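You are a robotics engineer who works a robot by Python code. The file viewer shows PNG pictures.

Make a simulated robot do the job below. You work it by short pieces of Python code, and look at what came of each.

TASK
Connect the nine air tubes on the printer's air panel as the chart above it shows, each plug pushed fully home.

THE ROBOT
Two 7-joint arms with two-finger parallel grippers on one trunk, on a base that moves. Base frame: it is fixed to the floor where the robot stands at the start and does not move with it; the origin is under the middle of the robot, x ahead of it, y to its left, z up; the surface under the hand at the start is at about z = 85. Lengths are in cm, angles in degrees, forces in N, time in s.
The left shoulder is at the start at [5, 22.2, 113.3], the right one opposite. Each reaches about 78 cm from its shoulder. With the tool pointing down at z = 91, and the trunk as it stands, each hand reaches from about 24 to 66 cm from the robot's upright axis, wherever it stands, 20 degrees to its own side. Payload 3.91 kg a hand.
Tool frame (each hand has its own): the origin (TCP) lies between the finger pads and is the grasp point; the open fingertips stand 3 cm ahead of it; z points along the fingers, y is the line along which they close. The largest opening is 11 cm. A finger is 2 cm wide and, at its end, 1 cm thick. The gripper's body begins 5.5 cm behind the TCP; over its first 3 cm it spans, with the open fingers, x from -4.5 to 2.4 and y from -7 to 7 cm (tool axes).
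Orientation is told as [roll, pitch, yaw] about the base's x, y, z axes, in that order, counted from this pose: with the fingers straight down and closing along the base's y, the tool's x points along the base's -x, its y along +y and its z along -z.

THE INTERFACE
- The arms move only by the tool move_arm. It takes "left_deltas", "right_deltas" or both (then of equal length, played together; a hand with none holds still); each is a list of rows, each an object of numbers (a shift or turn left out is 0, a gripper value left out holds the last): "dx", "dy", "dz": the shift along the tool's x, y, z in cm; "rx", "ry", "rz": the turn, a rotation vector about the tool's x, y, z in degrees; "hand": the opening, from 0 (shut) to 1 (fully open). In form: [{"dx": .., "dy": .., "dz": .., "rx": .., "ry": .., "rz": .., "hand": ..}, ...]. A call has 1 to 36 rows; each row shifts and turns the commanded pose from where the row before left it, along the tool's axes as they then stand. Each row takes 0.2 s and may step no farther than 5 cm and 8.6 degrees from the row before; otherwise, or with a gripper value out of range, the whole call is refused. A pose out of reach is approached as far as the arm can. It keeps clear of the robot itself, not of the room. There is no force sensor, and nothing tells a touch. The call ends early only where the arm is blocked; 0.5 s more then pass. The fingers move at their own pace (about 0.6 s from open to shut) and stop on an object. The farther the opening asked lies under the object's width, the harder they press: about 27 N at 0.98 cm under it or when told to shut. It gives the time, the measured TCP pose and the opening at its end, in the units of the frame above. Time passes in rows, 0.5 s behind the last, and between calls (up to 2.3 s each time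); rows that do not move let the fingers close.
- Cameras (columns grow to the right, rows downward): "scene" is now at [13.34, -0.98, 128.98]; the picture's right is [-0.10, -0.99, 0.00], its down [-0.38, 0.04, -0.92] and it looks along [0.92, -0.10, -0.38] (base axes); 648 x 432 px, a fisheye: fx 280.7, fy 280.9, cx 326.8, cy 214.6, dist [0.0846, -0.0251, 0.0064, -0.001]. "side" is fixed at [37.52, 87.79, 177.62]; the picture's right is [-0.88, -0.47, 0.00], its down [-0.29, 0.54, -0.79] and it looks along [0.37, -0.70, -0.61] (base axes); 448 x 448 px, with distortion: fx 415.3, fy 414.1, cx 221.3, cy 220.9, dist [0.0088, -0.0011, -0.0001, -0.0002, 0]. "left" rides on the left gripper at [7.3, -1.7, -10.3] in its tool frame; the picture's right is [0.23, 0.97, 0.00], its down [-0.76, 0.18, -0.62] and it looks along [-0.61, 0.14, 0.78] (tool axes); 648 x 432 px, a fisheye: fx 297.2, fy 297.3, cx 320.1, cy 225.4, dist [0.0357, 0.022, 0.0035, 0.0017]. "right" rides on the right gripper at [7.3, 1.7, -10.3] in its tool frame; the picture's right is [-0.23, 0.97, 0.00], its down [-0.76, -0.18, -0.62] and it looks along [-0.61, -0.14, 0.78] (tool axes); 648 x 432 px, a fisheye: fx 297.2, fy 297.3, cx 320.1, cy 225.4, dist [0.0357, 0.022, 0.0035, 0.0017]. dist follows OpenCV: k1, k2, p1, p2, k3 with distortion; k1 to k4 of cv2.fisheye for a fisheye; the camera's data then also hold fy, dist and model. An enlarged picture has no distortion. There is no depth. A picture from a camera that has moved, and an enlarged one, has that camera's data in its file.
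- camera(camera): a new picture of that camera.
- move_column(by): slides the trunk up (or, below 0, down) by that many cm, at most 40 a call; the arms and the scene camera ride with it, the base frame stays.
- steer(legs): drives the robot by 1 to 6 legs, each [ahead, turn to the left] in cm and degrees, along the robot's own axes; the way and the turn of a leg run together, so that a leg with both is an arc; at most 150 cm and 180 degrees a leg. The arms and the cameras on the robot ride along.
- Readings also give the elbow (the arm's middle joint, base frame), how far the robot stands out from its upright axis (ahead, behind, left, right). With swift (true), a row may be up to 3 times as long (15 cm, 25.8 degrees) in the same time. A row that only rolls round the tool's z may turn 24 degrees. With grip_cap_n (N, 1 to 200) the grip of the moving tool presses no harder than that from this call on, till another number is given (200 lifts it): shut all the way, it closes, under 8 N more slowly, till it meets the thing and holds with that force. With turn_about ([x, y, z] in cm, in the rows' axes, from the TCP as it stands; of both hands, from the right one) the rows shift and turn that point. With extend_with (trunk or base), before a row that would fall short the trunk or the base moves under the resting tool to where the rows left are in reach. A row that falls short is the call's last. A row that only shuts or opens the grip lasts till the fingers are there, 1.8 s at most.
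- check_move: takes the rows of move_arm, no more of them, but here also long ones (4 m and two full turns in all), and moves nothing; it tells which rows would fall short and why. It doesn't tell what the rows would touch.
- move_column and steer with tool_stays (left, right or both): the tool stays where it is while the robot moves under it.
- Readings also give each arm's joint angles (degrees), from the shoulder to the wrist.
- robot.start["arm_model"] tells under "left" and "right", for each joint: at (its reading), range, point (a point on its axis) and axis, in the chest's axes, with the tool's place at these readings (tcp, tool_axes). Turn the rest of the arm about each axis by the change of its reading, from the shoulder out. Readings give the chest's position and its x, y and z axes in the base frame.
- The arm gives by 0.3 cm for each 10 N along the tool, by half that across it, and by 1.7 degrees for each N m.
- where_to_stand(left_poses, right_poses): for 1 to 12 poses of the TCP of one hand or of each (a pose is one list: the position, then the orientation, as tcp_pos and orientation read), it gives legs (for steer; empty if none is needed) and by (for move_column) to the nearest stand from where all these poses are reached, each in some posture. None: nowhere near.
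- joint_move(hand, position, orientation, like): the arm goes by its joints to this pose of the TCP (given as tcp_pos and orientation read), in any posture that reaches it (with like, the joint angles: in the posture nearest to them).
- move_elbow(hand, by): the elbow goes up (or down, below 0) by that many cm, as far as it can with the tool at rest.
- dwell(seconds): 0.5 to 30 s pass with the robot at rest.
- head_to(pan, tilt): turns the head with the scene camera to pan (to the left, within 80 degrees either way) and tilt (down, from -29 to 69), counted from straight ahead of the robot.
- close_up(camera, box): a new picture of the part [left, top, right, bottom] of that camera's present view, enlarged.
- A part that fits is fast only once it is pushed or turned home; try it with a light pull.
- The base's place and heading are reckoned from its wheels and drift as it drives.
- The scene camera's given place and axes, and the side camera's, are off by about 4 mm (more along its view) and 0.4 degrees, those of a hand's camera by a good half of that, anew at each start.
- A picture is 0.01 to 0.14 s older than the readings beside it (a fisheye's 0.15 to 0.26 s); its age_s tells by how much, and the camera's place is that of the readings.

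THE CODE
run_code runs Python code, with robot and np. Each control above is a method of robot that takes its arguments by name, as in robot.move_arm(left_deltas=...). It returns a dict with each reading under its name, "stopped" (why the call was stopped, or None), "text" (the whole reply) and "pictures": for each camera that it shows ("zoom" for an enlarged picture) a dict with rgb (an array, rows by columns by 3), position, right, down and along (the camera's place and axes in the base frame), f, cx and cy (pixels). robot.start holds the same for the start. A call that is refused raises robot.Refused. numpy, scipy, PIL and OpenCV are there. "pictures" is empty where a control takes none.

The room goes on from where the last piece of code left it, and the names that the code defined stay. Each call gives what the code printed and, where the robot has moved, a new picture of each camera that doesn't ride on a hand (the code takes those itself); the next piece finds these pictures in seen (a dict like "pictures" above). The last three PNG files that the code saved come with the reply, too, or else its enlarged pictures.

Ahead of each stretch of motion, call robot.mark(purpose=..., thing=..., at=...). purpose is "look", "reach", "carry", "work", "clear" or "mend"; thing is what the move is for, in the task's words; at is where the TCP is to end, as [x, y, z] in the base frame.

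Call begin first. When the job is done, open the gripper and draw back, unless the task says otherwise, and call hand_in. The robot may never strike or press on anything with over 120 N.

Request:
begin()

```text
The code runs in /workdir/runs/start0.
time: 0.0
left_tcp_pos: [44.32, 25.58, 99.98]
left_orientation: [0.0, 0.0, 0.1]
left_finger_gap: 10.97
left_joint angles: [91.2, 54.4, -80.8, 102.3, -87.1, 99.8, -131.7]
left_elbow: [23.88, 45.37, 114.05]
right_tcp_pos: [43.51, -15.15, 100.02]
right_orientation: [-0.1, 0.0, 0.1]
right_finger_gap: 10.98
right_joint angles: [89.2, 39.5, -78.2, 103.2, -88.0, 101.2, -116.3]
right_elbow: [29.31, -39.59, 113.19]
trunk travel left (down, up): [-37.5, 10.7]
robot x, y, heading: [-0.39, -0.28, 0.0]
stands out: [49.1, 29.3, 51.9, 46.2]
chest position: [-0.02, 0.1, 113.36]
chest axes: [[1.0, 0.0, 0.0], [0.0, 1.0, 0.0], [0.0, 0.0, 1.0]]
head pan, tilt: [-6.0, 22.5]
at 0 s; pictures: scene, side
```

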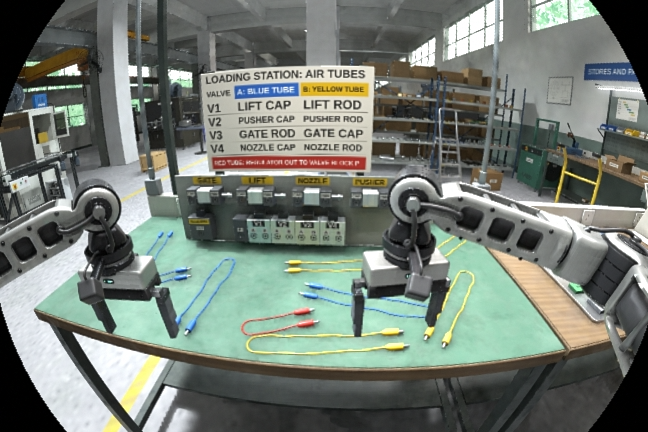

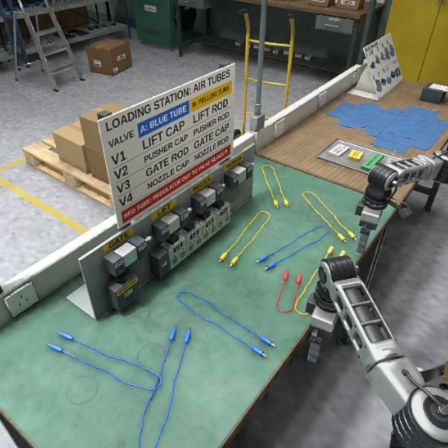

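```python
import numpy as np, cv2
from PIL import Image
print(robot.start.keys())
print(robot.start['arm_model'])
for k,v in robot.start['pictures'].items():
    print(k,{a:(b if a!='rgb' else b.shape) for a,b in v.items()})
def save(p,name):
    Image.fromarray(p['rgb'] if isinstance(p,dict) else p).save(name)
r=robot.close_up(camera='scene',box=[190,55,390,185]); Z0=r['pictures']['zoom']; save(Z0,'a.png')
print({a:(b if a!='rgb' else b.shape) for a,b in Z0.items()})
r=robot.close_up(camera='scene',box=[175,165,295,255]); Z1=r['pictures']['zoom']; save(Z1,'b.png')
r=robot.close_up(camera='scene',box=[280,165,400,255]); Z2=r['pictures']['zoom']; save(Z2,'c.png')
```

```text
dict_keys(['stopped', 'text', 'time', 'left_tcp_pos', 'left_orientation', 'left_finger_gap', 'left_joint angles', 'left_elbow', 'right_tcp_pos', 'right_orientation', 'right_finger_gap', 'right_joint angles', 'right_elbow', 'trunk travel left (down, up)', 'robot x, y, heading', 'stands out', 'chest position', 'chest axes', 'head pan, tilt', 'pictures', 'arm_model'])
{'left': {'at': [91.17, 54.42, -80.78, 102.3, -87.14, 99.8, -131.75], 'range': [[-66.0, 170.0], [-23.0, 147.0], [-147.0, 147.0], [2.0, 144.0], [-164.0, 164.0], [-115.0, 115.0], [-172.0, 172.0]], 'point': [[5.0, 15.78, 0.0], [5.0, 22.22, 0.0], [10.19, 29.49, 0.11], [23.91, 45.28, 0.71], [31.44, 39.86, 2.37], [44.31, 25.47, 5.7], [44.31, 25.47, 0.2]], 'axis': [[0.0, -1.0, 0.0], [-0.0203, 0.0, 0.9998], [-0.5817, -0.8133, -0.0118], [0.1504, -0.0933, -0.9842], [-0.6571, 0.7344, -0.17], [0.7452, 0.6668, 0.0], [0.0001, -0.0001, 1.0]], 'slides': [False, False, False, False, False, False, False], 'tcp': [44.31, 25.48, -13.3], 'tool_axes': [[-1.0, -0.0013, 0.0001], [-0.0013, 1.0, 0.0001], [-0.0001, 0.0001, -1.0]]}, 'right': {'at': [89.17, 39.53, -78.17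, 103.16, -88.04, 101.16, -116.25], 'range': [[-66.0, 170.0], [-23.0, 147.0], [-147.0, 147.0], [2.0, 144.0], [-164.0, 164.0], [-115.0, 115.0], [-172.0, 172.0]], 'point': [[5.0, -15.78, 0.0], [5.0, -22.22, 0.0], [11.89, -27.91, -0.1], [29.2, -39.66, 0.06], [34.99, -32.44, 1.91], [43.48, -15.21, 5.69], [43.49, -15.21, 0.19]], 'axis': [[0.0, -1.0, 0.0], [-0.0145, 0.0, -0.9999], [0.7712, -0.6365, -0.0112], [-0.1163, -0.1581, 0.9806], [0.4339, 0.88, 0.1933], [-0.8969, 0.4423, -0.0002], [0.0001, -0.0002, -1.0]], 'slides': [False, False, False, False, False, False, False], 'tcp': [43.49, -15.21, -13.31], 'tool_axes': [[-1.0, -0.0001, -0.0001], [-0.0001, 1.0, -0.0002], [0.0001, -0.0002, -1.0]]}}
scene {'position': array([ 13.34,  -0.98, 128.98]), 'right': array([-0.104 , -0.9946,  0.    ]), 'down': array([-0.3799,  0.0397, -0.9242]), 'along': array([ 0.9191, -0.0962, -0.382 ]), 'f': 280.7, 'cx': 326.8, 'cy': 214.6, 'fy': 280.9, 'dist': array([ 0.0846, -0.0251,  0.0064, -0.001 ]), 'model': 'fisheye', 'age_s': 0.236, 'rgb': (432, 648, 3)}
right {'position': array([ 36.25, -13.56, 110.32]), 'right': array([2.281e-01, 9.737e-01, 1.000e-04]), 'down': array([ 0.7614, -0.1784,  0.6233]), 'along': array([ 0.6068, -0.1421, -0.782 ]), 'f': 297.2, 'cx': 320.1, 'cy': 225.4, 'fy': 297.3, 'dist': array([0.0357, 0.022 , 0.0035, 0.0017]), 'model': 'fisheye', 'age_s': 0.207, 'rgb': (432, 648, 3)}
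left {'position': array([ 36.99,  23.7 , 110.21]), 'right': array([-2.291e-01,  9.735e-01, -3.000e-04]), 'down': array([0.7611, 0.1793, 0.6233]), 'along': array([ 0.6068,  0.1425, -0.782 ]), 'f': 297.2, 'cx': 320.1, 'cy': 225.4, 'fy': 297.3, 'dist': array([0.0357, 0.022 , 0.0035, 0.0017]), 'model': 'fisheye', 'age_s': 0.189, 'rgb': (432, 648, 3)}
side {'position': array([ 37.52,  87.79, 177.62]), 'right': array([-0.8822, -0.4709,  0.    ]), 'down': array([-0.2892,  0.5417, -0.7892]), 'along': array([ 0.3717, -0.6962, -0.6141]), 'f': 415.3, 'cx': 221.3, 'cy': 220.9, 'fy': 414.1, 'dist': array([ 0.0088, -0.0011, -0.0001, -0.0002,  0.    ]), 'model': 'radial', 'age_s': 0.015, 'rgb': (448, 448, 3)}
{'position': array([ 13.34,  -0.98, 128.98]), 'right': array([-0.104 , -0.9946,  0.    ]), 'down': array([-0.3799,  0.0397, -0.9242]), 'along': array([ 0.9191, -0.0962, -0.382 ]), 'f': 788.7, 'cx': 451.2, 'cy': 628.8, 'age_s': 0.236, 'rgb': (648, 648, 3)}
at 0 s; pictures: a.png, b.png, c.png
```

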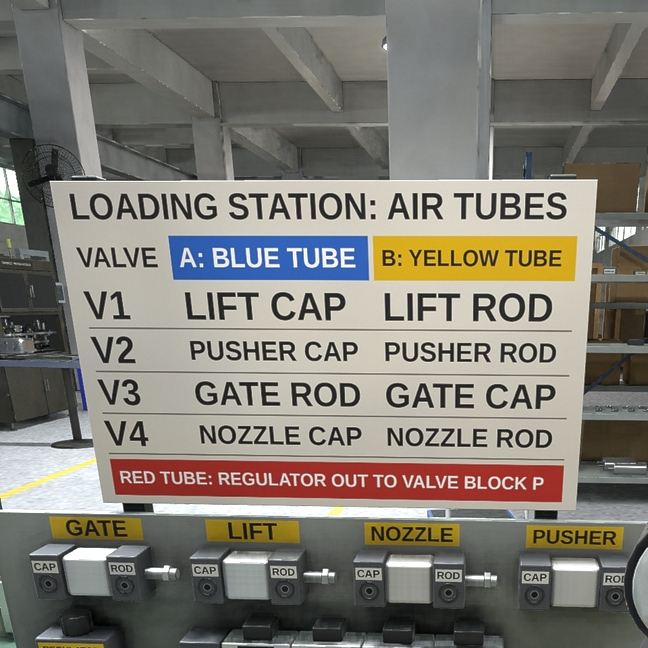

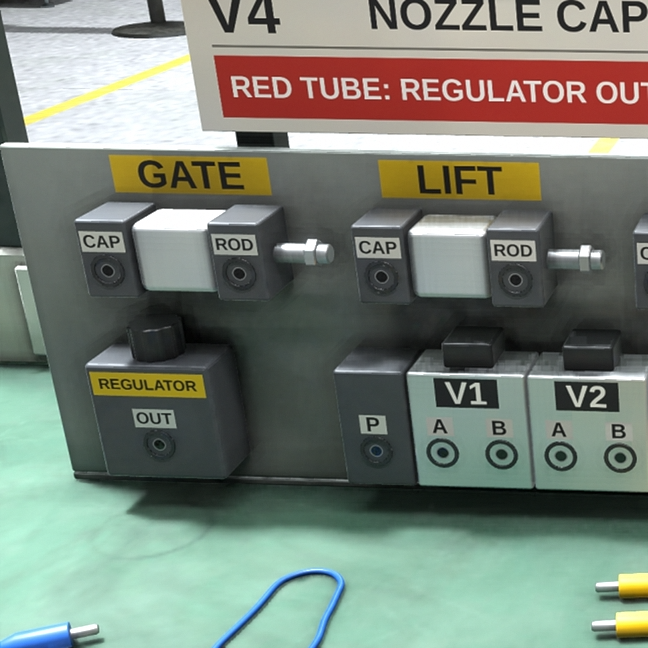

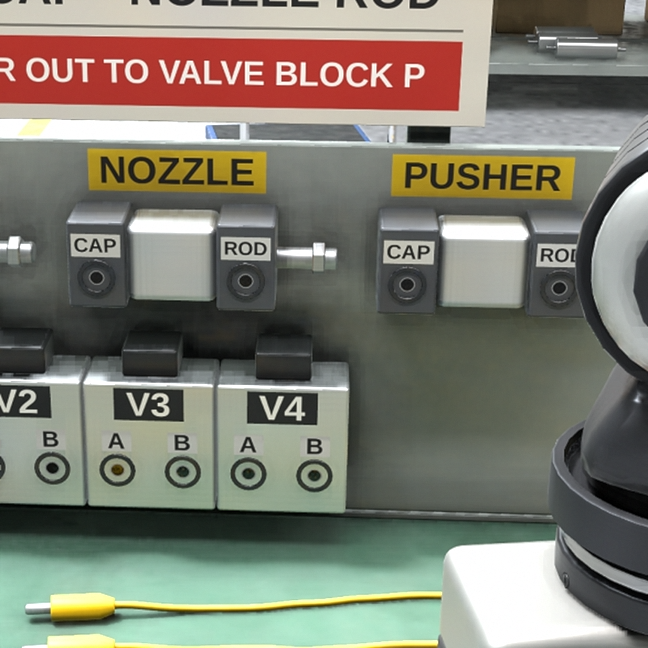

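```python
P0=robot.start['pictures']
save(np.vstack([P0['left']['rgb'],P0['right']['rgb']]),'a.png')
r=robot.close_up(camera='side',box=[70,140,270,340]); S1=r['pictures']['zoom']; save(S1,'b.png')
r=robot.close_up(camera='side',box=[200,150,380,330]); S2=r['pictures']['zoom']; save(S2,'c.png')
```

```text
at 0 s; pictures: a.png, b.png, c.png
```

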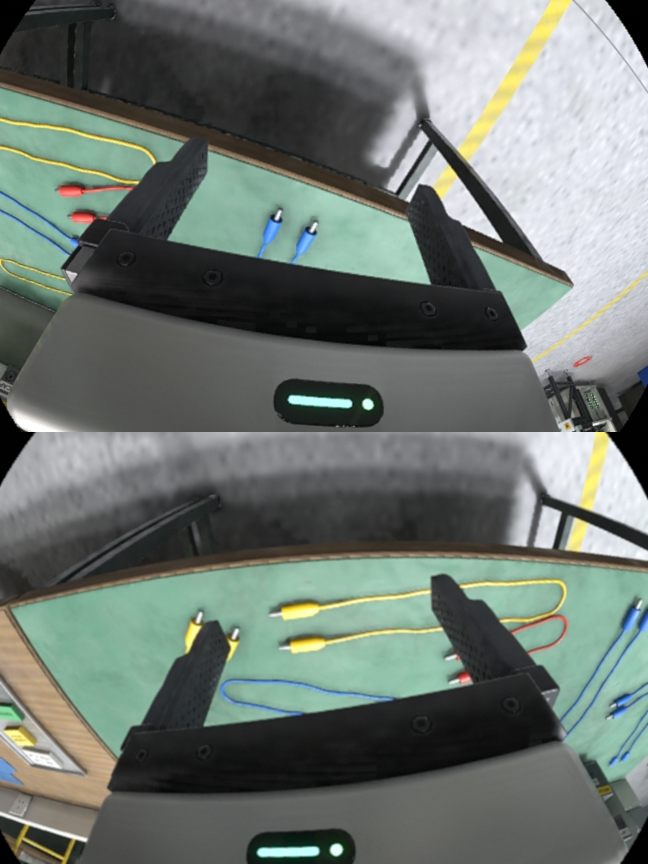

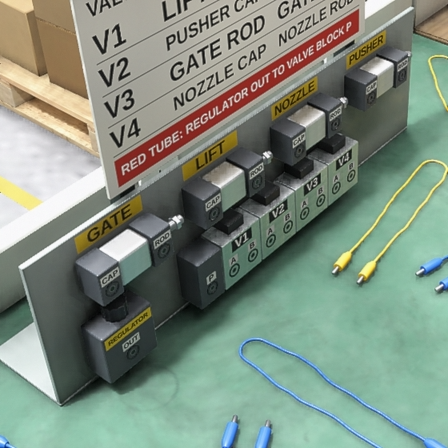

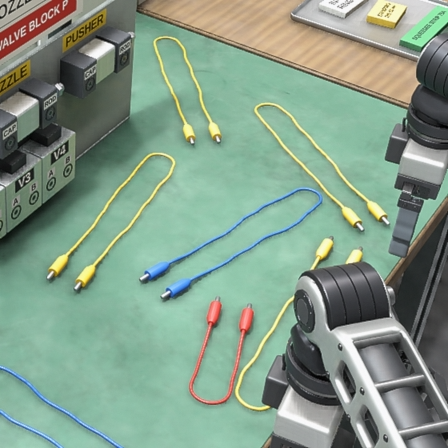

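```python
from scipy.spatial.transform import Rotation as Rot
from scipy.optimize import least_squares
def Rc(p): return np.array([p['right'],p['down'],p['along']],float)
def proj(p,X):
    X=np.atleast_2d(np.asarray(X,float)); c=(X-p['position'])@Rc(p).T
    fx=p['f'];fy=p.get('fy',fx); m=p.get('model')
    if m=='fisheye':
        r=np.hypot(c[:,0],c[:,1]); th=np.arctan2(r,c[:,2]); k=p['dist']
        td=th*(1+k[0]*th**2+k[1]*th**4+k[2]*th**6+k[3]*th**8); s=td/np.maximum(r,1e-9)
        x=c[:,0]*s;y=c[:,1]*s
    else:
        x=c[:,0]/c[:,2];y=c[:,1]/c[:,2]
        if m=='radial':
            k1,k2,p1,p2,k3=p['dist']; r2=x*x+y*y; d=1+k1*r2+k2*r2**2+k3*r2**3
            x,y=x*d+2*p1*x*y+p2*(r2+2*x*x), y*d+p1*(r2+2*y*y)+2*p2*x*y
    return np.stack([fx*x+p['cx'],fy*y+p['cy']],1)
def ray(p,uv):
    uv=np.atleast_2d(np.asarray(uv,float)); fx=p['f'];fy=p.get('fy',fx); m=p.get('model')
    x=(uv[:,0]-p['cx'])/fx;y=(uv[:,1]-p['cy'])/fy
    if m=='fisheye':
        td=np.hypot(x,y); th=td.copy(); k=p['dist']
        for i in range(20):
            f=th*(1+k[0]*th**2+k[1]*th**4+k[2]*th**6+k[3]*th**8)-td
            th-=f/(1+3*k[0]*th**2+5*k[1]*th**4+7*k[2]*th**6+9*k[3]*th**8)
        s=np.sin(th)/np.maximum(td,1e-9); c=np.stack([x*s,y*s,np.cos(th)],1)
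    else:
        if m=='radial':
            k1,k2,p1,p2,k3=p['dist']; x0,y0=x.copy(),y.copy()
            for i in range(10):
                r2=x*x+y*y; d=1+k1*r2+k2*r2**2+k3*r2**3
                x=(x0-2*p1*x*y-p2*(r2+2*x*x))/d; y=(y0-p1*(r2+2*y*y)-2*p2*x*y)/d
        c=np.stack([x,y,np.ones_like(x)],1)
    d=c@Rc(p); return d/np.linalg.norm(d,axis=1,keepdims=True)
def onz(p,uv,z):
    d=ray(p,uv); t=(z-p['position'][2])/d[:,2]; return p['position']+d*t[:,None]
def tri(obs):
    A=np.zeros((3,3));b=np.zeros(3);L=[]
    for p,uv in obs:
        d=ray(p,uv)[0]; M=np.eye(3)-np.outer(d,d); A+=M;b+=M@p['position'];L.append((M,p['position']))
    X=np.linalg.solve(A,b); return X,[float(np.linalg.norm(M@(X-o))) for M,o in L]
np.set_printoptions(precision=2,suppress=True,linewidth=160)
def ortho(p,z,xr=(35,105),yr=(-60,65),s=8):
    xs=np.arange(xr[1],xr[0],-1/s); ys=np.arange(yr[1],yr[0],-1/s)
    Y,X=np.meshgrid(ys,xs); P=np.stack([X.ravel(),Y.ravel(),np.full(X.size,z)],1)
    uv=proj(p,P).astype(np.float32).reshape(X.shape+(2,))
    im=cv2.remap(p['rgb'],uv[...,0],uv[...,1],cv2.INTER_CUBIC)
    im=np.ascontiguousarray(im)
    for x in range(int(np.ceil(xr[0]/10))*10,int(xr[1])+1,10):
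        v=int((xr[1]-x)*s); cv2.line(im,(0,v),(12,v),(255,255,255),1); cv2.putText(im,str(x),(14,v+4),0,0.4,(255,255,255),1)
    for y in range(int(np.ceil(yr[0]/10))*10,int(yr[1])+1,10):
        u=int((yr[1]-y)*s); cv2.line(im,(u,0),(u,12),(255,255,255),1); cv2.putText(im,str(y),(u-8,24),0,0.4,(255,255,255),1)
    return im
for n,a,b in [('gatecap',(Z1,(107,270)),(S1,(113,291))),('out',(Z1,(159,444)),(S1,(133,351))),('P',(Z1,(375,451)),(S1,(213,289))),('V1A',(Z1,(442,453)),(S1,(234,269))),('V4B',(Z2,(314,475)),(S1,(351,176))),('pushcap',(Z2,(406,285)),(S1,(369,100))),('ytip',(Z1,(597,587)),(S1,(335,272))),('btip',(Z1,(98,629)),(S1,(235,417)))]:
    print(n,*tri([a,b]))
save(ortho(P0['scene'],85.3),'a.png'); save(ortho(P0['side'],85.3),'b.png')
```

```text
gatecap [ 96.08  32.86 101.99] [0.4117829610611944, 0.41178296106121076]
out [96.03 31.68 90.33] [0.6497057599465795, 0.6497057599465791]
P [93.69 17.78 90.16] [0.5327343967105259, 0.532734396710532]
V1A [93.18 13.44 90.2 ] [0.6885867862569828, 0.6885867862569938]
V4B [ 89.   -12.82  90.02] [0.545073224650156, 0.5450732246501497]
pushcap [ 88.62 -17.6  101.48] [0.38732971268909705, 0.38732971268909683]
ytip [82.91  3.55 86.02] [0.6451644920407943, 0.6451644920407956]
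btip [81.7  31.22 85.78] [0.5683954818406382, 0.5683954818406134]
at 0 s; pictures: a.png, b.png
```

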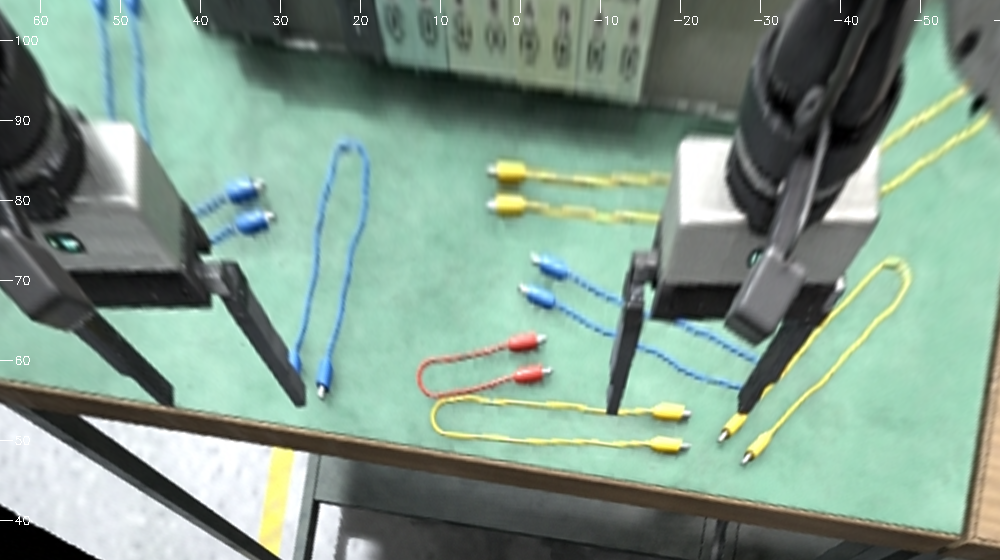

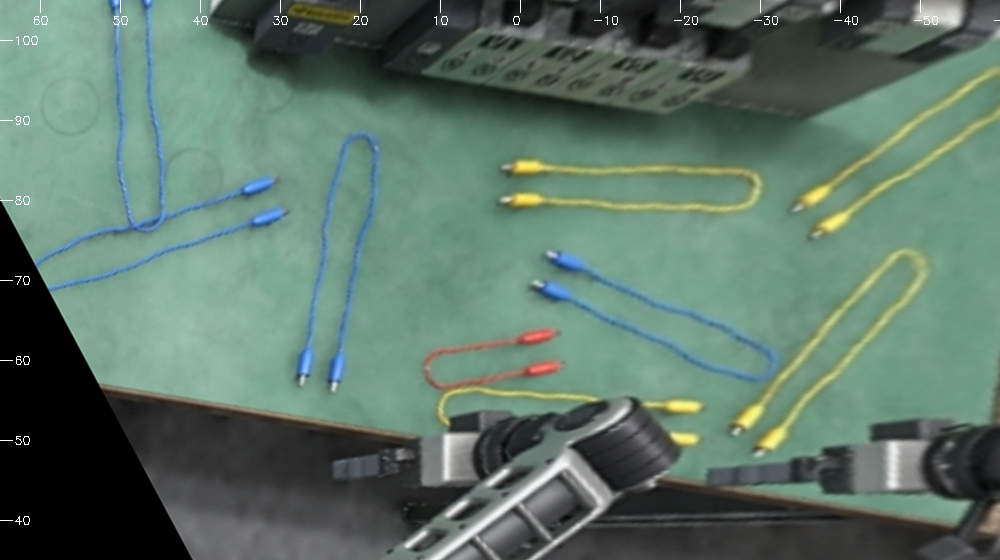

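```python
def zoom(cam,box):
    return robot.close_up(camera=cam,box=[float(b) for b in box])['pictures']['zoom']
A=zoom('right',[245,140,353,248]); save(A,'a.png')
B=zoom('scene',[340,170,470,345]); save(B,'b.png')
C=zoom('side',[285,255,375,370]); C2=zoom('side',[345,160,415,260])
D=zoom('scene',[70,215,200,345])
save(np.hstack([cv2.resize(C['rgb'],(648,648)),D['rgb']]),'c.png')
print({a:(b if a!='rgb' else b.shape) for a,b in A.items()})
```

```text
{'position': array([ 36.25, -13.56, 110.32]), 'right': array([0.23, 0.97, 0.  ]), 'down': array([ 0.76, -0.18,  0.62]), 'along': array([ 0.61, -0.14, -0.78]), 'f': 1714.4, 'cx': 452.5, 'cy': 514.6, 'age_s': 0.207, 'rgb': (648, 648, 3)}
at 0 s; pictures: a.png, b.png, c.png
```

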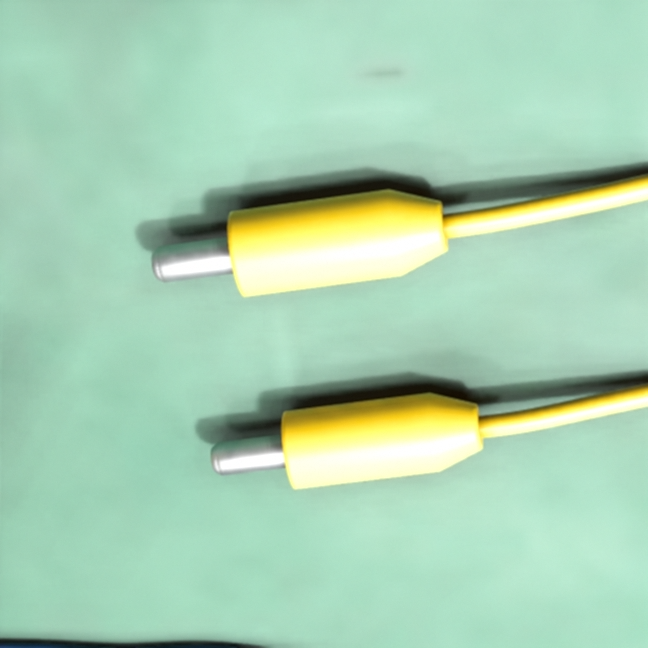

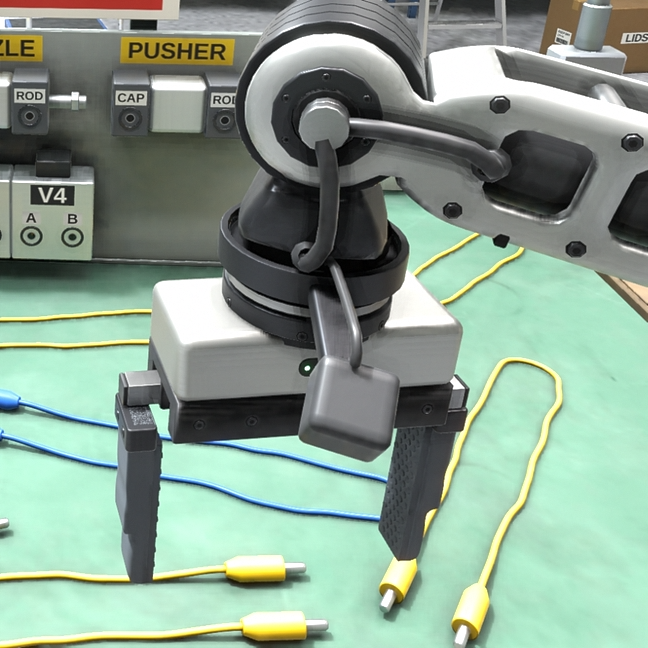

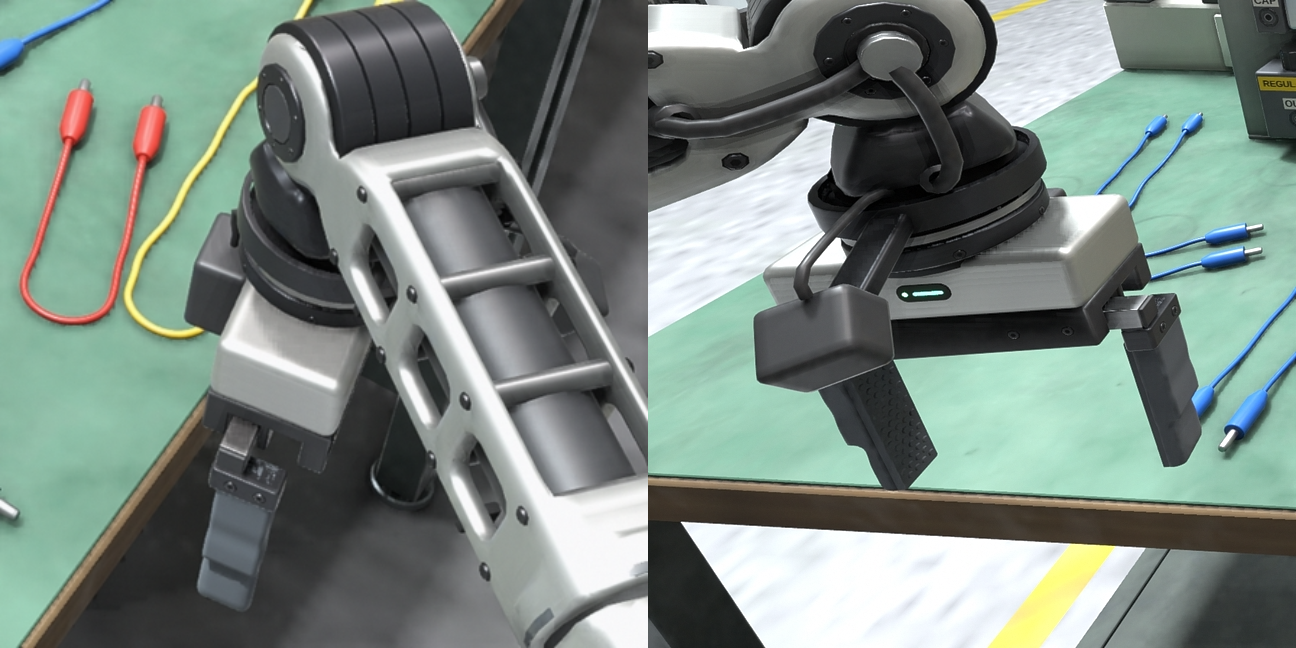

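```python
for n,a,b in [('tip1',(A,(153,265)),(B,(329,625))),('sh1',(A,(235,254)),(B,(305,626))),('rear1',(A,(445,226)),(B,(241,631))),('tip2',(A,(212,459)),(B,(306,568))),('rear2',(A,(481,421)),(B,(225,570)))]:
    print(n,*tri([a,b]))
for z in (85.7,):
    q=onz(A,[(153,265),(235,254),(396,233),(445,226),(229,212),(242,296),(442,201),(448,252),(190,243),(194,278),(500,208),(503,232)],z)
    print(q); f=lambda i,j:np.linalg.norm(q[i]-q[j])
    print('pin',f(0,1),'cyl',f(1,2),'cone',f(2,3),'dia',f(4,5),'rear',f(6,7),'pin d',f(8,9),'tube',f(10,11))
E=zoom('left',[235,185,343,293]); save(E,'a.png')
F=zoom('scene',[150,290,258,398]); save(F,'b.png')
save(ortho(P0['side'],85.7,xr=(35,125),yr=(-75,80),s=7),'c.png')
```

```text
tip1 [ 50.1  -22.09  83.92] [0.14256759261319507, 0.14256759261320615]
sh1 [ 50.27 -20.69  83.81] [0.09762747583134408, 0.09762747583134589]
rear1 [ 50.93 -17.11  83.1 ] [0.032578414340498886, 0.032578414340478354]
tip2 [ 55.08 -22.76  82.96] [0.1329785596996535, 0.13297855969967068]
rear2 [ 54.98 -17.35  83.52] [0.04281672848275648, 0.04281672848275079]
[[ 49.12 -21.63  85.7 ]
 [ 49.23 -20.26  85.7 ]
 [ 49.45 -17.59  85.7 ]
 [ 49.51 -16.79  85.7 ]
 [ 48.47 -20.12  85.7 ]
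 [ 50.02 -20.39  85.7 ]
 [ 49.06 -16.73  85.7 ]
 [ 49.99 -16.85  85.7 ]
 [ 48.86 -20.91  85.7 ]
 [ 49.5  -21.06  85.7 ]
 [ 49.39 -15.85  85.7 ]
 [ 49.83 -15.9   85.7 ]]
pin 1.3811420667237861 cyl 2.673627549601818 cone 0.8063062940423962 dia 1.5722817397411917 rear 0.9363234732492559 pin d 0.6574438193711589 tube 0.43961458101748413
at 0 s; pictures: a.png, b.png, c.png
```

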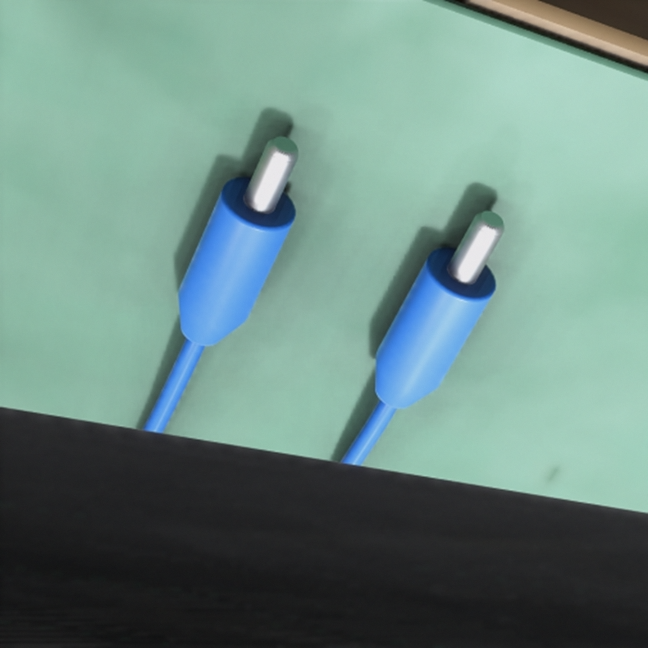

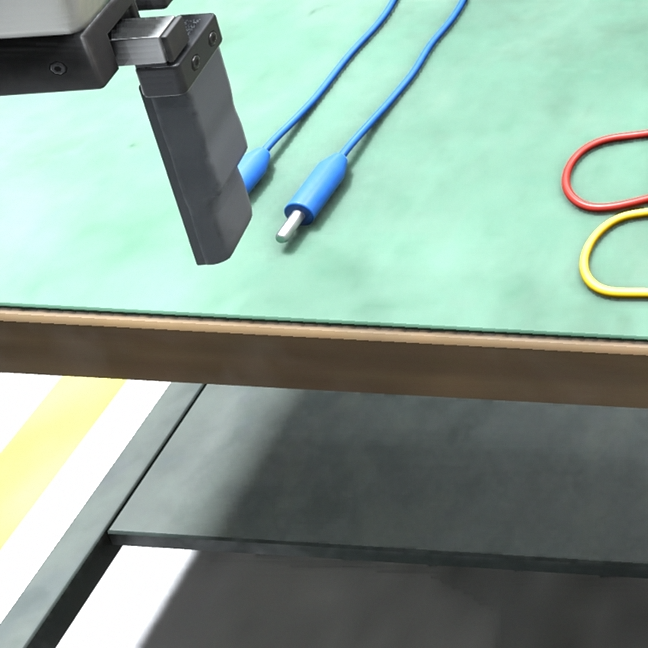

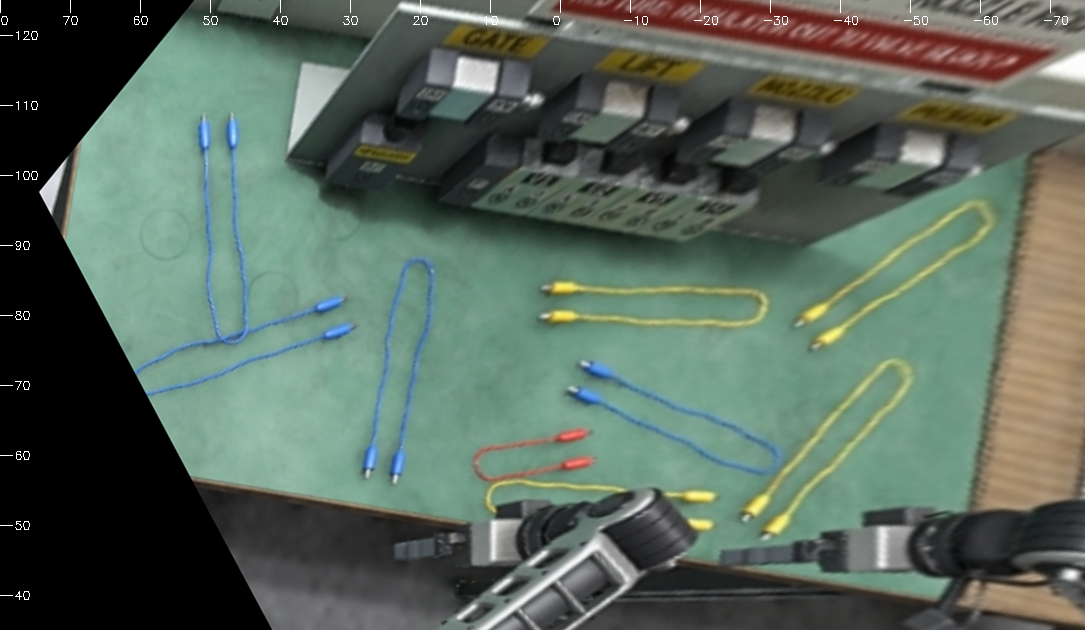

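```python
robot.mark(purpose='look',thing='room for the base under the table',at=[44.3,25.6,100.0])
r=robot.head_to(pan=-6,tilt=55)
print(r['text'])
H1=robot.camera(camera='scene')['pictures']['scene']
print({a:(b if a!='rgb' else b.shape) for a,b in H1.items()})
save(cv2.resize(H1['rgb'],None,fx=2,fy=2,interpolation=cv2.INTER_CUBIC),'a.png')
```

```text
time: 1.4
left_tcp_pos: [44.32, 25.58, 99.98]
left_orientation: [0.0, 0.0, 0.1]
left_finger_gap: 10.97
left_joint angles: [91.2, 54.4, -80.8, 102.3, -87.1, 99.8, -131.8]
left_elbow: [23.88, 45.37, 114.05]
right_tcp_pos: [43.51, -15.16, 100.03]
right_orientation: [-0.1, 0.0, 0.1]
right_finger_gap: 10.98
right_joint angles: [89.2, 39.5, -78.2, 103.2, -88.0, 101.2, -116.3]
right_elbow: [29.31, -39.59, 113.19]
trunk travel left (down, up): [-37.5, 10.7]
robot x, y, heading: [-0.39, -0.28, 0.0]
stands out: [49.1, 29.3, 51.9, 46.2]
chest position: [-0.02, 0.1, 113.36]
chest axes: [[1.0, 0.0, 0.0], [0.0, 1.0, 0.0], [0.0, 0.0, 1.0]]
head pan, tilt: [-6.0, 55.0]
{'position': array([ 11.24,  -0.76, 124.11]), 'right': array([-0.1 , -0.99,  0.  ]), 'down': array([-0.81,  0.09, -0.57]), 'along': array([ 0.57, -0.06, -0.82]), 'f': 280.7, 'cx': 326.8, 'cy': 214.6, 'fy': 280.9, 'dist': array([ 0.08, -0.03,  0.01, -0.  ]), 'model': 'fisheye', 'age_s': 0.22, 'rgb': (432, 648, 3)}
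at 1 s; pictures: scene, side, a.png
```

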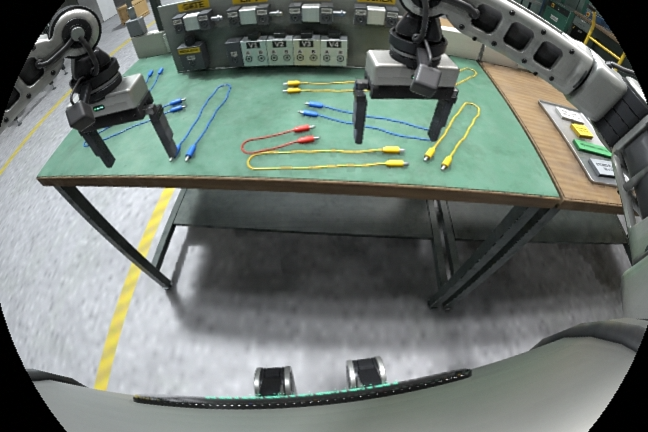

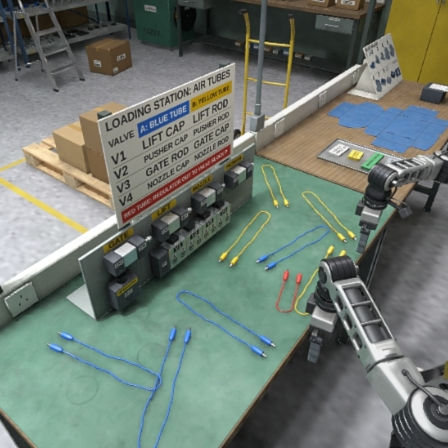

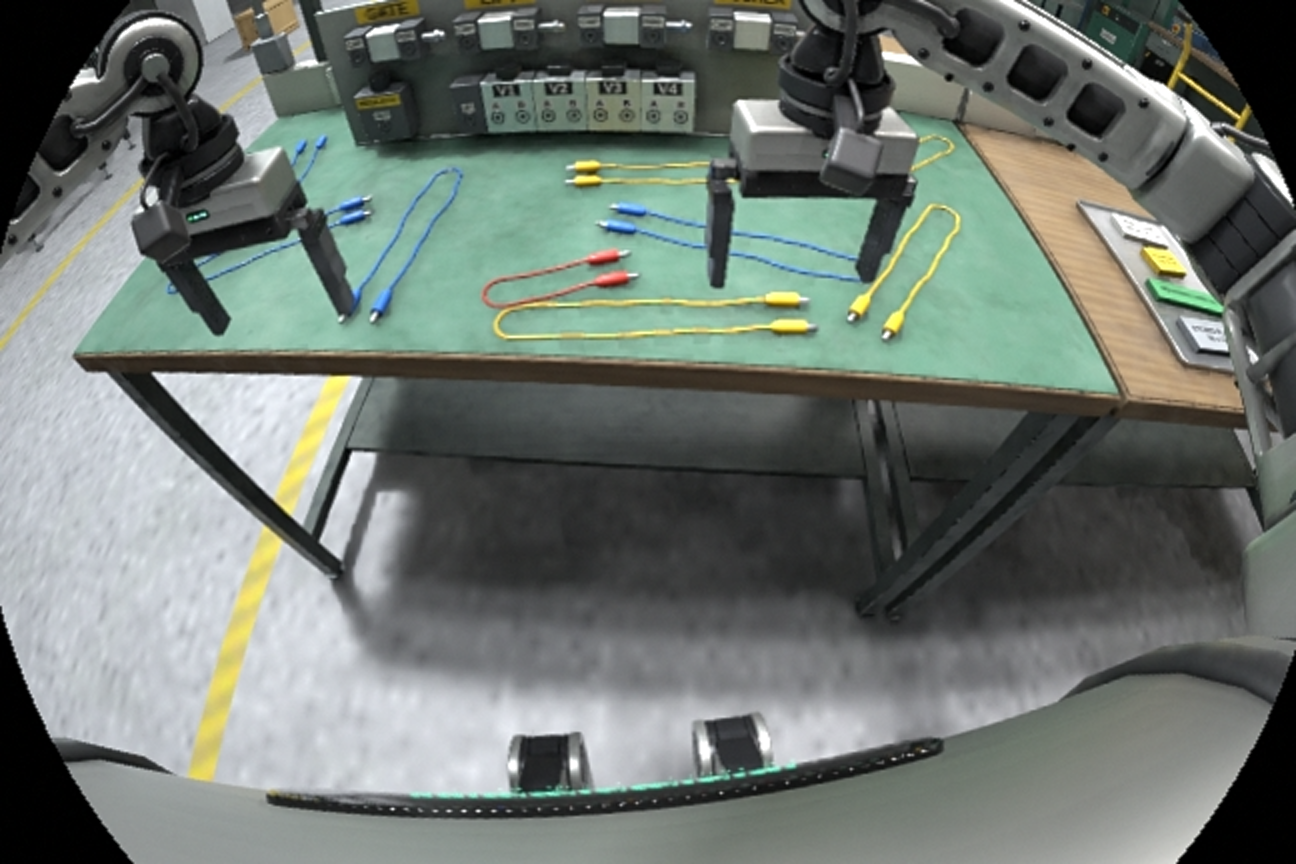

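```python
G=zoom('scene',[230,300,410,431]); save(G,'a.png')
print('legs',onz(H1,[(167,288),(432,305),(447,307)],0))
print('edge',onz(H1,[(38,177),(200,178),(400,186),(560,197)],85))
for z in (15,20,25,30): print(z,'shelf',onz(H1,[(175,224),(431,238)],z).ravel())
for z in (10,40,60): print(z,'knee',onz(H1,[(273,367),(365,357)],z).ravel())
AM=robot.start['arm_model']
class Arm:
    def __init__(s,h):
        m=AM[h]; s.q0=np.array(m['at']); s.rng=np.array(m['range']); s.pt=np.array(m['point']); s.ax=np.array(m['axis']); s.ax/=np.linalg.norm(s.ax,axis=1,keepdims=True)
        s.tcp=np.array(m['tcp']); s.R=Rot.from_matrix(np.array(m['tool_axes']).T).as_matrix(); s.h=h
        s.K=[np.array([[0,-a[2],a[1]],[a[2],0,-a[0]],[-a[1],a[0],0]]) for a in s.ax]; s.K2=[k@k for k in s.K]
    def fk(s,q,full=False):
        R=np.eye(3);t=np.zeros(3);P=[];Ax=[]
        for i in range(7):
            P.append(R@s.pt[i]+t);Ax.append(R@s.ax[i])
            a=np.radians(q[i]-s.q0[i]); Ri=np.eye(3)+np.sin(a)*s.K[i]+(1-np.cos(a))*s.K2[i]
            t=R@(s.pt[i]-Ri@s.pt[i])+t; R=R@Ri
        p=R@s.tcp+t
        return (p,R@s.R,np.array(P),np.array(Ax)) if full else (p,R@s.R)
    def ik(s,p,R,q,it=60,marg=3,center=0.0):
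        q=np.array(q,float); lo=s.rng[:,0]+marg;hi=s.rng[:,1]-marg; mid=(lo+hi)/2; half=(hi-lo)/2
        for k in range(it):
            pp,RR,P,Ax=s.fk(q,True)
            e=np.r_[p-pp,20*Rot.from_matrix(R@RR.T).as_rotvec()]
            if np.linalg.norm(e)<0.02 and (center==0 or k>15): break
            J=np.vstack([np.cross(Ax,pp-P).T,20*Ax.T])
            free=np.ones(7,bool)
            for _ in range(3):
                Jf=J*free; Ji=Jf.T@np.linalg.inv(Jf@Jf.T+1.0*np.eye(6)); dq=Ji@e
                if center and k<it-10: dq+=(np.eye(7)-Ji@Jf)@(-center*((q-mid)/half)**5*free)
                bad=((q<=lo+1e-6)&(dq<0))|((q>=hi-1e-6)&(dq>0))
                if not (bad&free).any(): break
                free&=~bad
            dq=np.degrees(dq); m=np.abs(dq).max()
            if m>15: dq*=15/m
            q=np.clip(q+dq,lo,hi)
        pp,RR=s.fk(q); e=np.r_[p-pp,20*Rot.from_matrix(R@RR.T).as_rotvec()]
        return q,np.linalg.norm(e)
ARM={h:Arm(h) for h in ('left','right')}
R0=np.diag([-1.,1,-1])
def ori2R(o): return Rot.from_euler('xyz',o,degrees=True).as_matrix()@R0
def R2ori(R): return Rot.from_matrix(R@R0.T).as_euler('xyz',degrees=True)
def Rtool(yaw,tilt): return ori2R([0,-tilt,yaw])   # fingers lean toward heading yaw by tilt
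print(Rtool(0,40))
for h in ARM: print(ARM[h].fk(ARM[h].q0))
```

```text
legs [[ 61.43  74.23   0.  ]
 [ 41.62 -53.03   0.  ]
 [ 39.39 -60.16   0.  ]]
edge [[ 59.62  75.44  85.  ]
 [ 49.94  20.63  85.  ]
 [ 43.52 -17.9   85.  ]
 [ 37.81 -55.32  85.  ]]
15 shelf [ 89.35  67.47  15.    68.94 -55.44  15.  ]
20 shelf [ 85.77  64.35  20.    66.3  -52.94  20.  ]
25 shelf [ 82.19  61.22  25.    63.65 -50.43  25.  ]
30 shelf [ 78.61  58.09  30.    61.01 -47.92  30.  ]
10 knee [ 21.9   18.87  10.    22.35 -16.76  10.  ]
40 knee [ 19.1   13.71  40.    19.43 -12.55  40.  ]
60 knee [17.23 10.27 60.   17.48 -9.75 60.  ]
[[-0.77  0.    0.64]
 [ 0.    1.    0.  ]
 [-0.64  0.   -0.77]]
(array([ 44.31,  25.48, -13.3 ]), array([[-1., -0., -0.],
       [-0.,  1.,  0.],
       [ 0.,  0., -1.]]))
(array([ 43.49, -15.21, -13.31]), array([[-1., -0.,  0.],
       [-0.,  1., -0.],
       [-0., -0., -1.]]))
at 1 s; pictures: a.png
```

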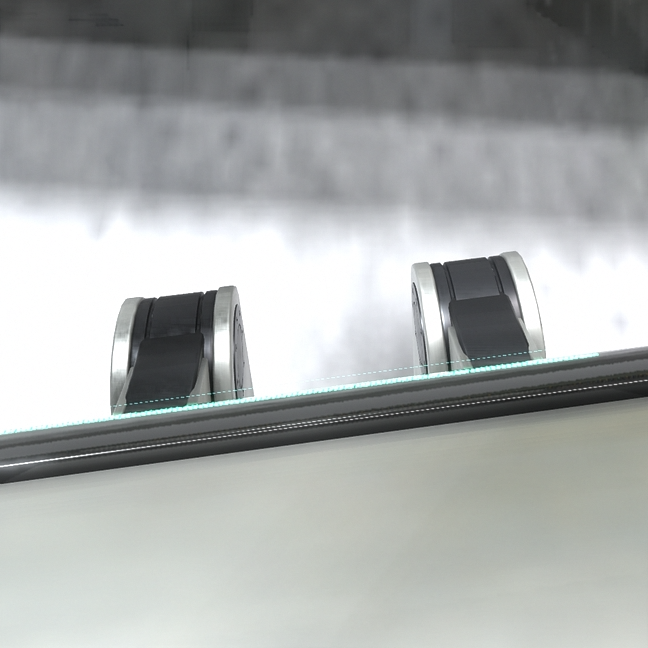

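```python
def rotm(a,th):
    th=np.asarray(th,float); K=np.array([[0,-a[2],a[1]],[a[2],0,-a[0]],[-a[1],a[0],0]])
    return np.eye(3)+np.sin(th)[...,None,None]*K+(1-np.cos(th))[...,None,None]*(K@K)
def ang(a,u,v):
    u=u-(u@a)[...,None]*a; v=v-(v@a)[...,None]*a
    return np.arctan2(np.cross(u,v)@a,(u*v).sum(-1))
def dav(R,w1,w2,w3):
    # R=e^{w1}e^{w2}e^{w3}; two branches
    v=R@w3; c=v@w1
    Aa=w1@(w3-(w3@w2)*w2); Bb=w1@np.cross(w2,w3); Cc=(w1@w2)*(w3@w2)
    ph=np.arctan2(Bb,Aa); d=np.arccos(np.clip((c-Cc)/np.hypot(Aa,Bb),-1,1)); out=[]
    for sg in (1,-1):
        t2=ph+sg*d; R2=rotm(w2,t2); u=R2@w3; t1=ang(w1,u,v); R1=rotm(w1,t1)
        R3=np.swapaxes(R1@R2,-1,-2)@R; t3=ang(w3,np.broadcast_to(w2,v.shape),R3@w2)
        out.append(np.stack([t1,t2,t3],-1))
    return out
wrap=lambda x:(x+180)%360-180
SW=np.radians(np.arange(0,360,4.))
def allik(h,p,R):
    s=ARM[h]; S=s.pt[1]; W0=s.pt[5]; E0=s.pt[3]
    Rr=R@s.R.T; W=p-Rr@(s.tcp-W0); d=np.linalg.norm(W-S)
    if not hasattr(s,'tab'):
        q4=np.linspace(2,144,400); Wq=rotm(s.ax[3],np.radians(q4-s.q0[3]))@(W0-E0)+E0; dd=np.linalg.norm(Wq-S,axis=1); i=dd.argmax(); s.tab=(dd[i:][::-1],q4[i:][::-1])
    if d>s.tab[0][-1] or d<s.tab[0][0]: return None
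    q4=np.interp(d,*s.tab); R4=rotm(s.ax[3],np.radians(q4-s.q0[3])); W1=R4@(W0-E0)+E0
    def fr(n,ref):
        n=n/np.linalg.norm(n); u=ref-(ref@n)*n; u/=np.linalg.norm(u); return np.stack([n,u,np.cross(n,u)],1)
    F0=fr(W1-S,E0-S); F1=fr(W-S,np.array([0,0,-1.]))
    Rs=rotm(F1[:,0],SW)@F1@F0.T; El=Rs@(E0-S)+S
    Rw=np.swapaxes(Rs@R4,1,2)@Rr
    Q=[]
    for a in dav(Rs,*s.ax[:3]):
        for b in dav(Rw,*s.ax[4:]):
            q=np.c_[np.degrees(a),np.zeros(len(SW)),np.degrees(b)]+s.q0; q[:,3]=q4; Q.append(q)
    Q=np.concatenate(Q); mid=s.rng.mean(1); Q=wrap(Q-mid)+mid
    marg=np.minimum(Q-s.rng[:,0],s.rng[:,1]-Q).min(1)
    return Q,marg,np.tile(El,(4,1)),W,s.tab[0][-1]-d
print(ARM['left'].__dict__.get('tab'))
o=allik('left',ARM['left'].tcp,ARM['left'].R); i=np.abs(o[0]-ARM['left'].q0).max(1).argmin(); print(o[0][i],o[2][i],ARM['left'].tab[0][[0,-1]],ARM['left'].tab[1][[0,-1]])
def Rz(d): return rotm(np.array([0,0,1.]),np.radians(d))
def feas(h,stand,p,R,table=85):
    a,b,hd,cz=stand; Rb=Rz(hd); pc=Rb.T@(np.array(p)-[a,b,cz]); o=allik(h,pc,Rb.T@R)
    if o is None: return -99,None
    Q,m,El,W,slack=o; sg=1 if h=='left' else -1
    ok=(El[:,2]+cz>table+10)&((sg*El[:,1]>22)|(El[:,0]>20))
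    m=np.where(ok,m,-50); i=m.argmax(); return min(m[i],slack*8),Q[i]
def tcp_for(sh,yaw,tilt,flip=False,back=2.1,down=0.68):
    R=Rtool(yaw,tilt); d=np.array([np.cos(np.radians(yaw)),np.sin(np.radians(yaw)),0])
    C=np.array(sh)-back*d-[0,0,down]; p=C-R@np.array([1,0,3.])
    return p,(R@np.diag([-1,-1,1.]) if flip else R)
plT={'Y1':(80.3,15.8,99),'Y2':(81.2,-22,133),'Y3':(53,-19.3,149),'Y4':(54.8,-13.7,-81),'B1':(70.8,9.4,74),'B2':(51.5,34,184),'B3':(74.5,42.2,-63),'B4':(100,65.6,9),'R':(61.2,5,-71)}
poT={'OUT':(46.4,90),'P':(32.3,90),'V1A':(27.9,90),'V2B':(16.5,90),'V3B':(8.9,90),'V4B':(1.3,90),'GC':(47.5,101.7),'LC':(30.6,101.7),'NC':(13.6,101.7),'PC':(-3.5,101.7),'PR':(-11.5,101.7)}
def table_(stand,tilt=33):
    print('stand',stand,'tilt',tilt,'  Lnat Lflip Rnat Rflip')
    for n,(a,b,y) in plT.items():
        sh=np.array([a-1.4*np.cos(np.radians(y)),b-1.4*np.sin(np.radians(y)),85.8])
        print(n.ljust(4),[int(feas(h,stand,*tcp_for(sh,y,tilt,f))[0]) for h in ('left','right') for f in (0,1)],end=' | ')
    print()
    for n,(b,z) in poT.items():
        print(n.ljust(4),[int(feas(h,stand,*tcp_for([89.9,b,z],0,tilt,f))[0]) for h in ('left','right') for f in (0,1)],end=' | ')
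    print()
for st in [(26,15,0,113),(26,15,0,122),(26,25,0,113),(22,5,0,118)]: table_(st)
```

```text
None
[  91.21   54.42  -80.84  102.3   -87.12   99.77 -131.75] [23.91 45.28  0.72] [21.91 58.7 ] [144.     7.69]
stand (26, 15, 0, 113) tilt 33   Lnat Lflip Rnat Rflip
Y1   [-99, -99, 42, 42] | Y2   [-99, -99, -99, -99] | Y3   [-99, -99, 23, 23] | Y4   [11, 11, 5, 5] | B1   [-4, -4, 34, 34] | B2   [29, 29, -4, -4] | B3   [47, 47, -99, -99] | B4   [-99, -99, -99, -99] | R    [23, 23, 22, 22] | 
OUT  [55, 52, -99, -99] | P    [50, 48, -99, -99] | V1A  [49, 49, 0, 0] | V2B  [32, 32, 27, 27] | V3B  [18, 18, 40, 40] | V4B  [-4, -4, 49, 49] | GC   [48, 48, -99, -99] | LC   [45, 45, -99, -99] | NC   [27, 27, 32, 32] | PC   [-99, -99, 45, 45] | PR   [-99, -99, 47, 47] | 
stand (26, 15, 0, 122) tilt 33   Lnat Lflip Rnat Rflip
Y1   [-99, -99, 27, 27] | Y2   [-99, -99, -99, -99] | Y3   [-99, -99, 32, 32] | Y4   [12, 12, 15, 15] | B1   [-10, -10, 42, 42] | B2   [34, 34, -10, -10] | B3   [55, 55, -99, -99] | B4   [-99, -99, -99, -99] | R    [32, 32, 21, 21] | 
OUT  [64, 47, -99, -99] | P    [55, 51, -99, -99] | V1A  [49, 49, -99, -99] | V2B  [30, 30, 24, 24] | V3B  [14, 14, 38, 38] | V4B  [-99, -99, 50, 50] | GC   [54, 54, -99, -99] | LC   [49, 49, -99, -99] | NC   [27, 27, 32, 32] | PC   [-99, -99, 49, 49] | PR   [-99, -99, 53, 51] | 
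stand (26, 25, 0, 113) tilt 33   Lnat Lflip Rnat Rflip
Y1   [-99, -99, 46, 46] | Y2   [-99, -99, -99, -99] | Y3   [-99, -99, 27, 27] | Y4   [-9, -9, 3, 3] | B1   [-99, -99, 35, 35] | B2   [35, 35, 18, 18] | B3   [38, 38, -99, -99] | B4   [9, 9, -99, -99] | R    [27, 27, 20, 20] | 
OUT  [52, 48, -99, -99] | P    [42, 42, 15, 15] | V1A  [35, 35, 24, 24] | V2B  [12, 12, 44, 44] | V3B  [-99, -99, 50, 50] | V4B  [-99, -99, 54, 49] | GC   [46, 46, -99, -99] | LC   [39, 39, 18, 18] | NC   [3, 3, 44, 44] | PC   [-99, -99, 46, 46] | PR   [-99, -99, 49, 49] | 
stand (22, 5, 0, 118) tilt 33   Lnat Lflip Rnat Rflip
Y1   [-99, -99, -99, -99] | Y2   [-99, -99, -99, -99] | Y3   [-99, -99, 33, 33] | Y4   [31, 31, 22, 22] | B1   [13, 13, 50, 50] | B2   [26, 26, -99, -99] | B3   [55, 55, -99, -99] | B4   [-99, -99, -99, -99] | R    [26, 26, 10, 10] | 
OUT  [36, 36, -99, -99] | P    [60, 50, -99, -99] | V1A  [57, 49, -99, -99] | V2B  [42, 42, -99, -99] | V3B  [30, 30, 13, 13] | V4B  [13, 13, 29, 29] | GC   [40, 40, -99, -99] | LC   [51, 51, -99, -99] | NC   [39, 39, 0, 0] | PC   [0, 0, 39, 39] | PR   [-99, -99, 50, 50] |
at 1 s; pictures: none, as the robot has not moved
```

```python
SA=zoom('side',[95,235,170,310]); SB=zoom('side',[150,205,235,290]); SC=zoom('side',[200,150,275,225]); SD=zoom('side',[195,205,270,280])
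up=lambda p,s=1.5:cv2.resize(p['rgb'],None,fx=s,fy=s,interpolation=cv2.INTER_CUBIC)
save(np.vstack([np.hstack([up(SA),up(SB)]),np.hstack([up(SC),up(SD)])]),'a.png')
HA=zoom('scene',[225,0,297,72]); HB=zoom('scene',[285,0,357,72])
save(np.hstack([HA['rgb'],HB['rgb']]),'b.png')
for st in [(27,14,15,116),(27,14,-22,116),(27,14,22,113)]: table_(st)
```

```text
stand (27, 14, 15, 116) tilt 33   Lnat Lflip Rnat Rflip
Y1   [-99, -99, 55, 56] | Y2   [-99, -99, -99, -99] | Y3   [-99, -99, 33, 33] | Y4   [0, 0, -99, -99] | B1   [-99, -99, 21, 21] | B2   [30, 30, 15, 16] | B3   [56, 57, -99, -99] | B4   [-99, -99, -99, -99] | R    [33, 33, 23, 23] | 
OUT  [49, 49, -99, -99] | P    [35, 35, 16, 16] | V1A  [29, 29, 27, 27] | V2B  [10, 10, 43, 43] | V3B  [-9, -9, 45, 45] | V4B  [-99, -99, 43, 43] | GC   [51, 51, -99, -99] | LC   [33, 33, 21, 21] | NC   [5, 5, 40, 40] | PC   [-99, -99, 40, 40] | PR   [-99, -99, 41, 41] | 
stand (27, 14, -22, 116) tilt 33   Lnat Lflip Rnat Rflip
Y1   [19, 19, -99, -99] | Y2   [-99, -99, -99, -99] | Y3   [-99, -99, 27, 27] | Y4   [32, 32, 23, 23] | B1   [22, 22, 39, 39] | B2   [14, 14, -99, -99] | B3   [36, 36, -99, -99] | B4   [20, 20, -99, -99] | R    [5, 5, 6, 6] | 
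OUT  [41, 41, -99, -99] | P    [35, 35, -99, -99] | V1A  [36, 36, -99, -99] | V2B  [42, 42, -99, -99] | V3B  [42, 42, 2, 2] | V4B  [40, 40, 15, 15] | GC   [41, 41, -99, -99] | LC   [34, 34, -99, -99] | NC   [38, 38, -8, -8] | PC   [31, 31, 22, 22] | PR   [8, 8, 31, 31] | 
stand (27, 14, 22, 113) tilt 33   Lnat Lflip Rnat Rflip
Y1   [-99, -99, 53, 53] | Y2   [-99, -99, -99, -99] | Y3   [-99, -99, 29, 29] | Y4   [-6, -6, -99, -99] | B1   [-99, -99, 13, 13] | B2   [27, 27, 26, 26] | B3   [52, 54, -99, -99] | B4   [-99, -99, -99, -99] | R    [26, 26, 17, 17] | 
OUT  [33, 33, -99, -99] | P    [23, 23, 30, 30] | V1A  [17, 17, 38, 38] | V2B  [-2, -2, 40, 40] | V3B  [-99, -99, 40, 40] | V4B  [-99, -99, 35, 35] | GC   [30, 30, -99, -99] | LC   [21, 21, 32, 32] | NC   [-12, -12, 36, 36] | PC   [-99, -99, 35, 35] | PR   [-99, -99, 36, 36] |
at 1 s; pictures: a.png, b.png
```

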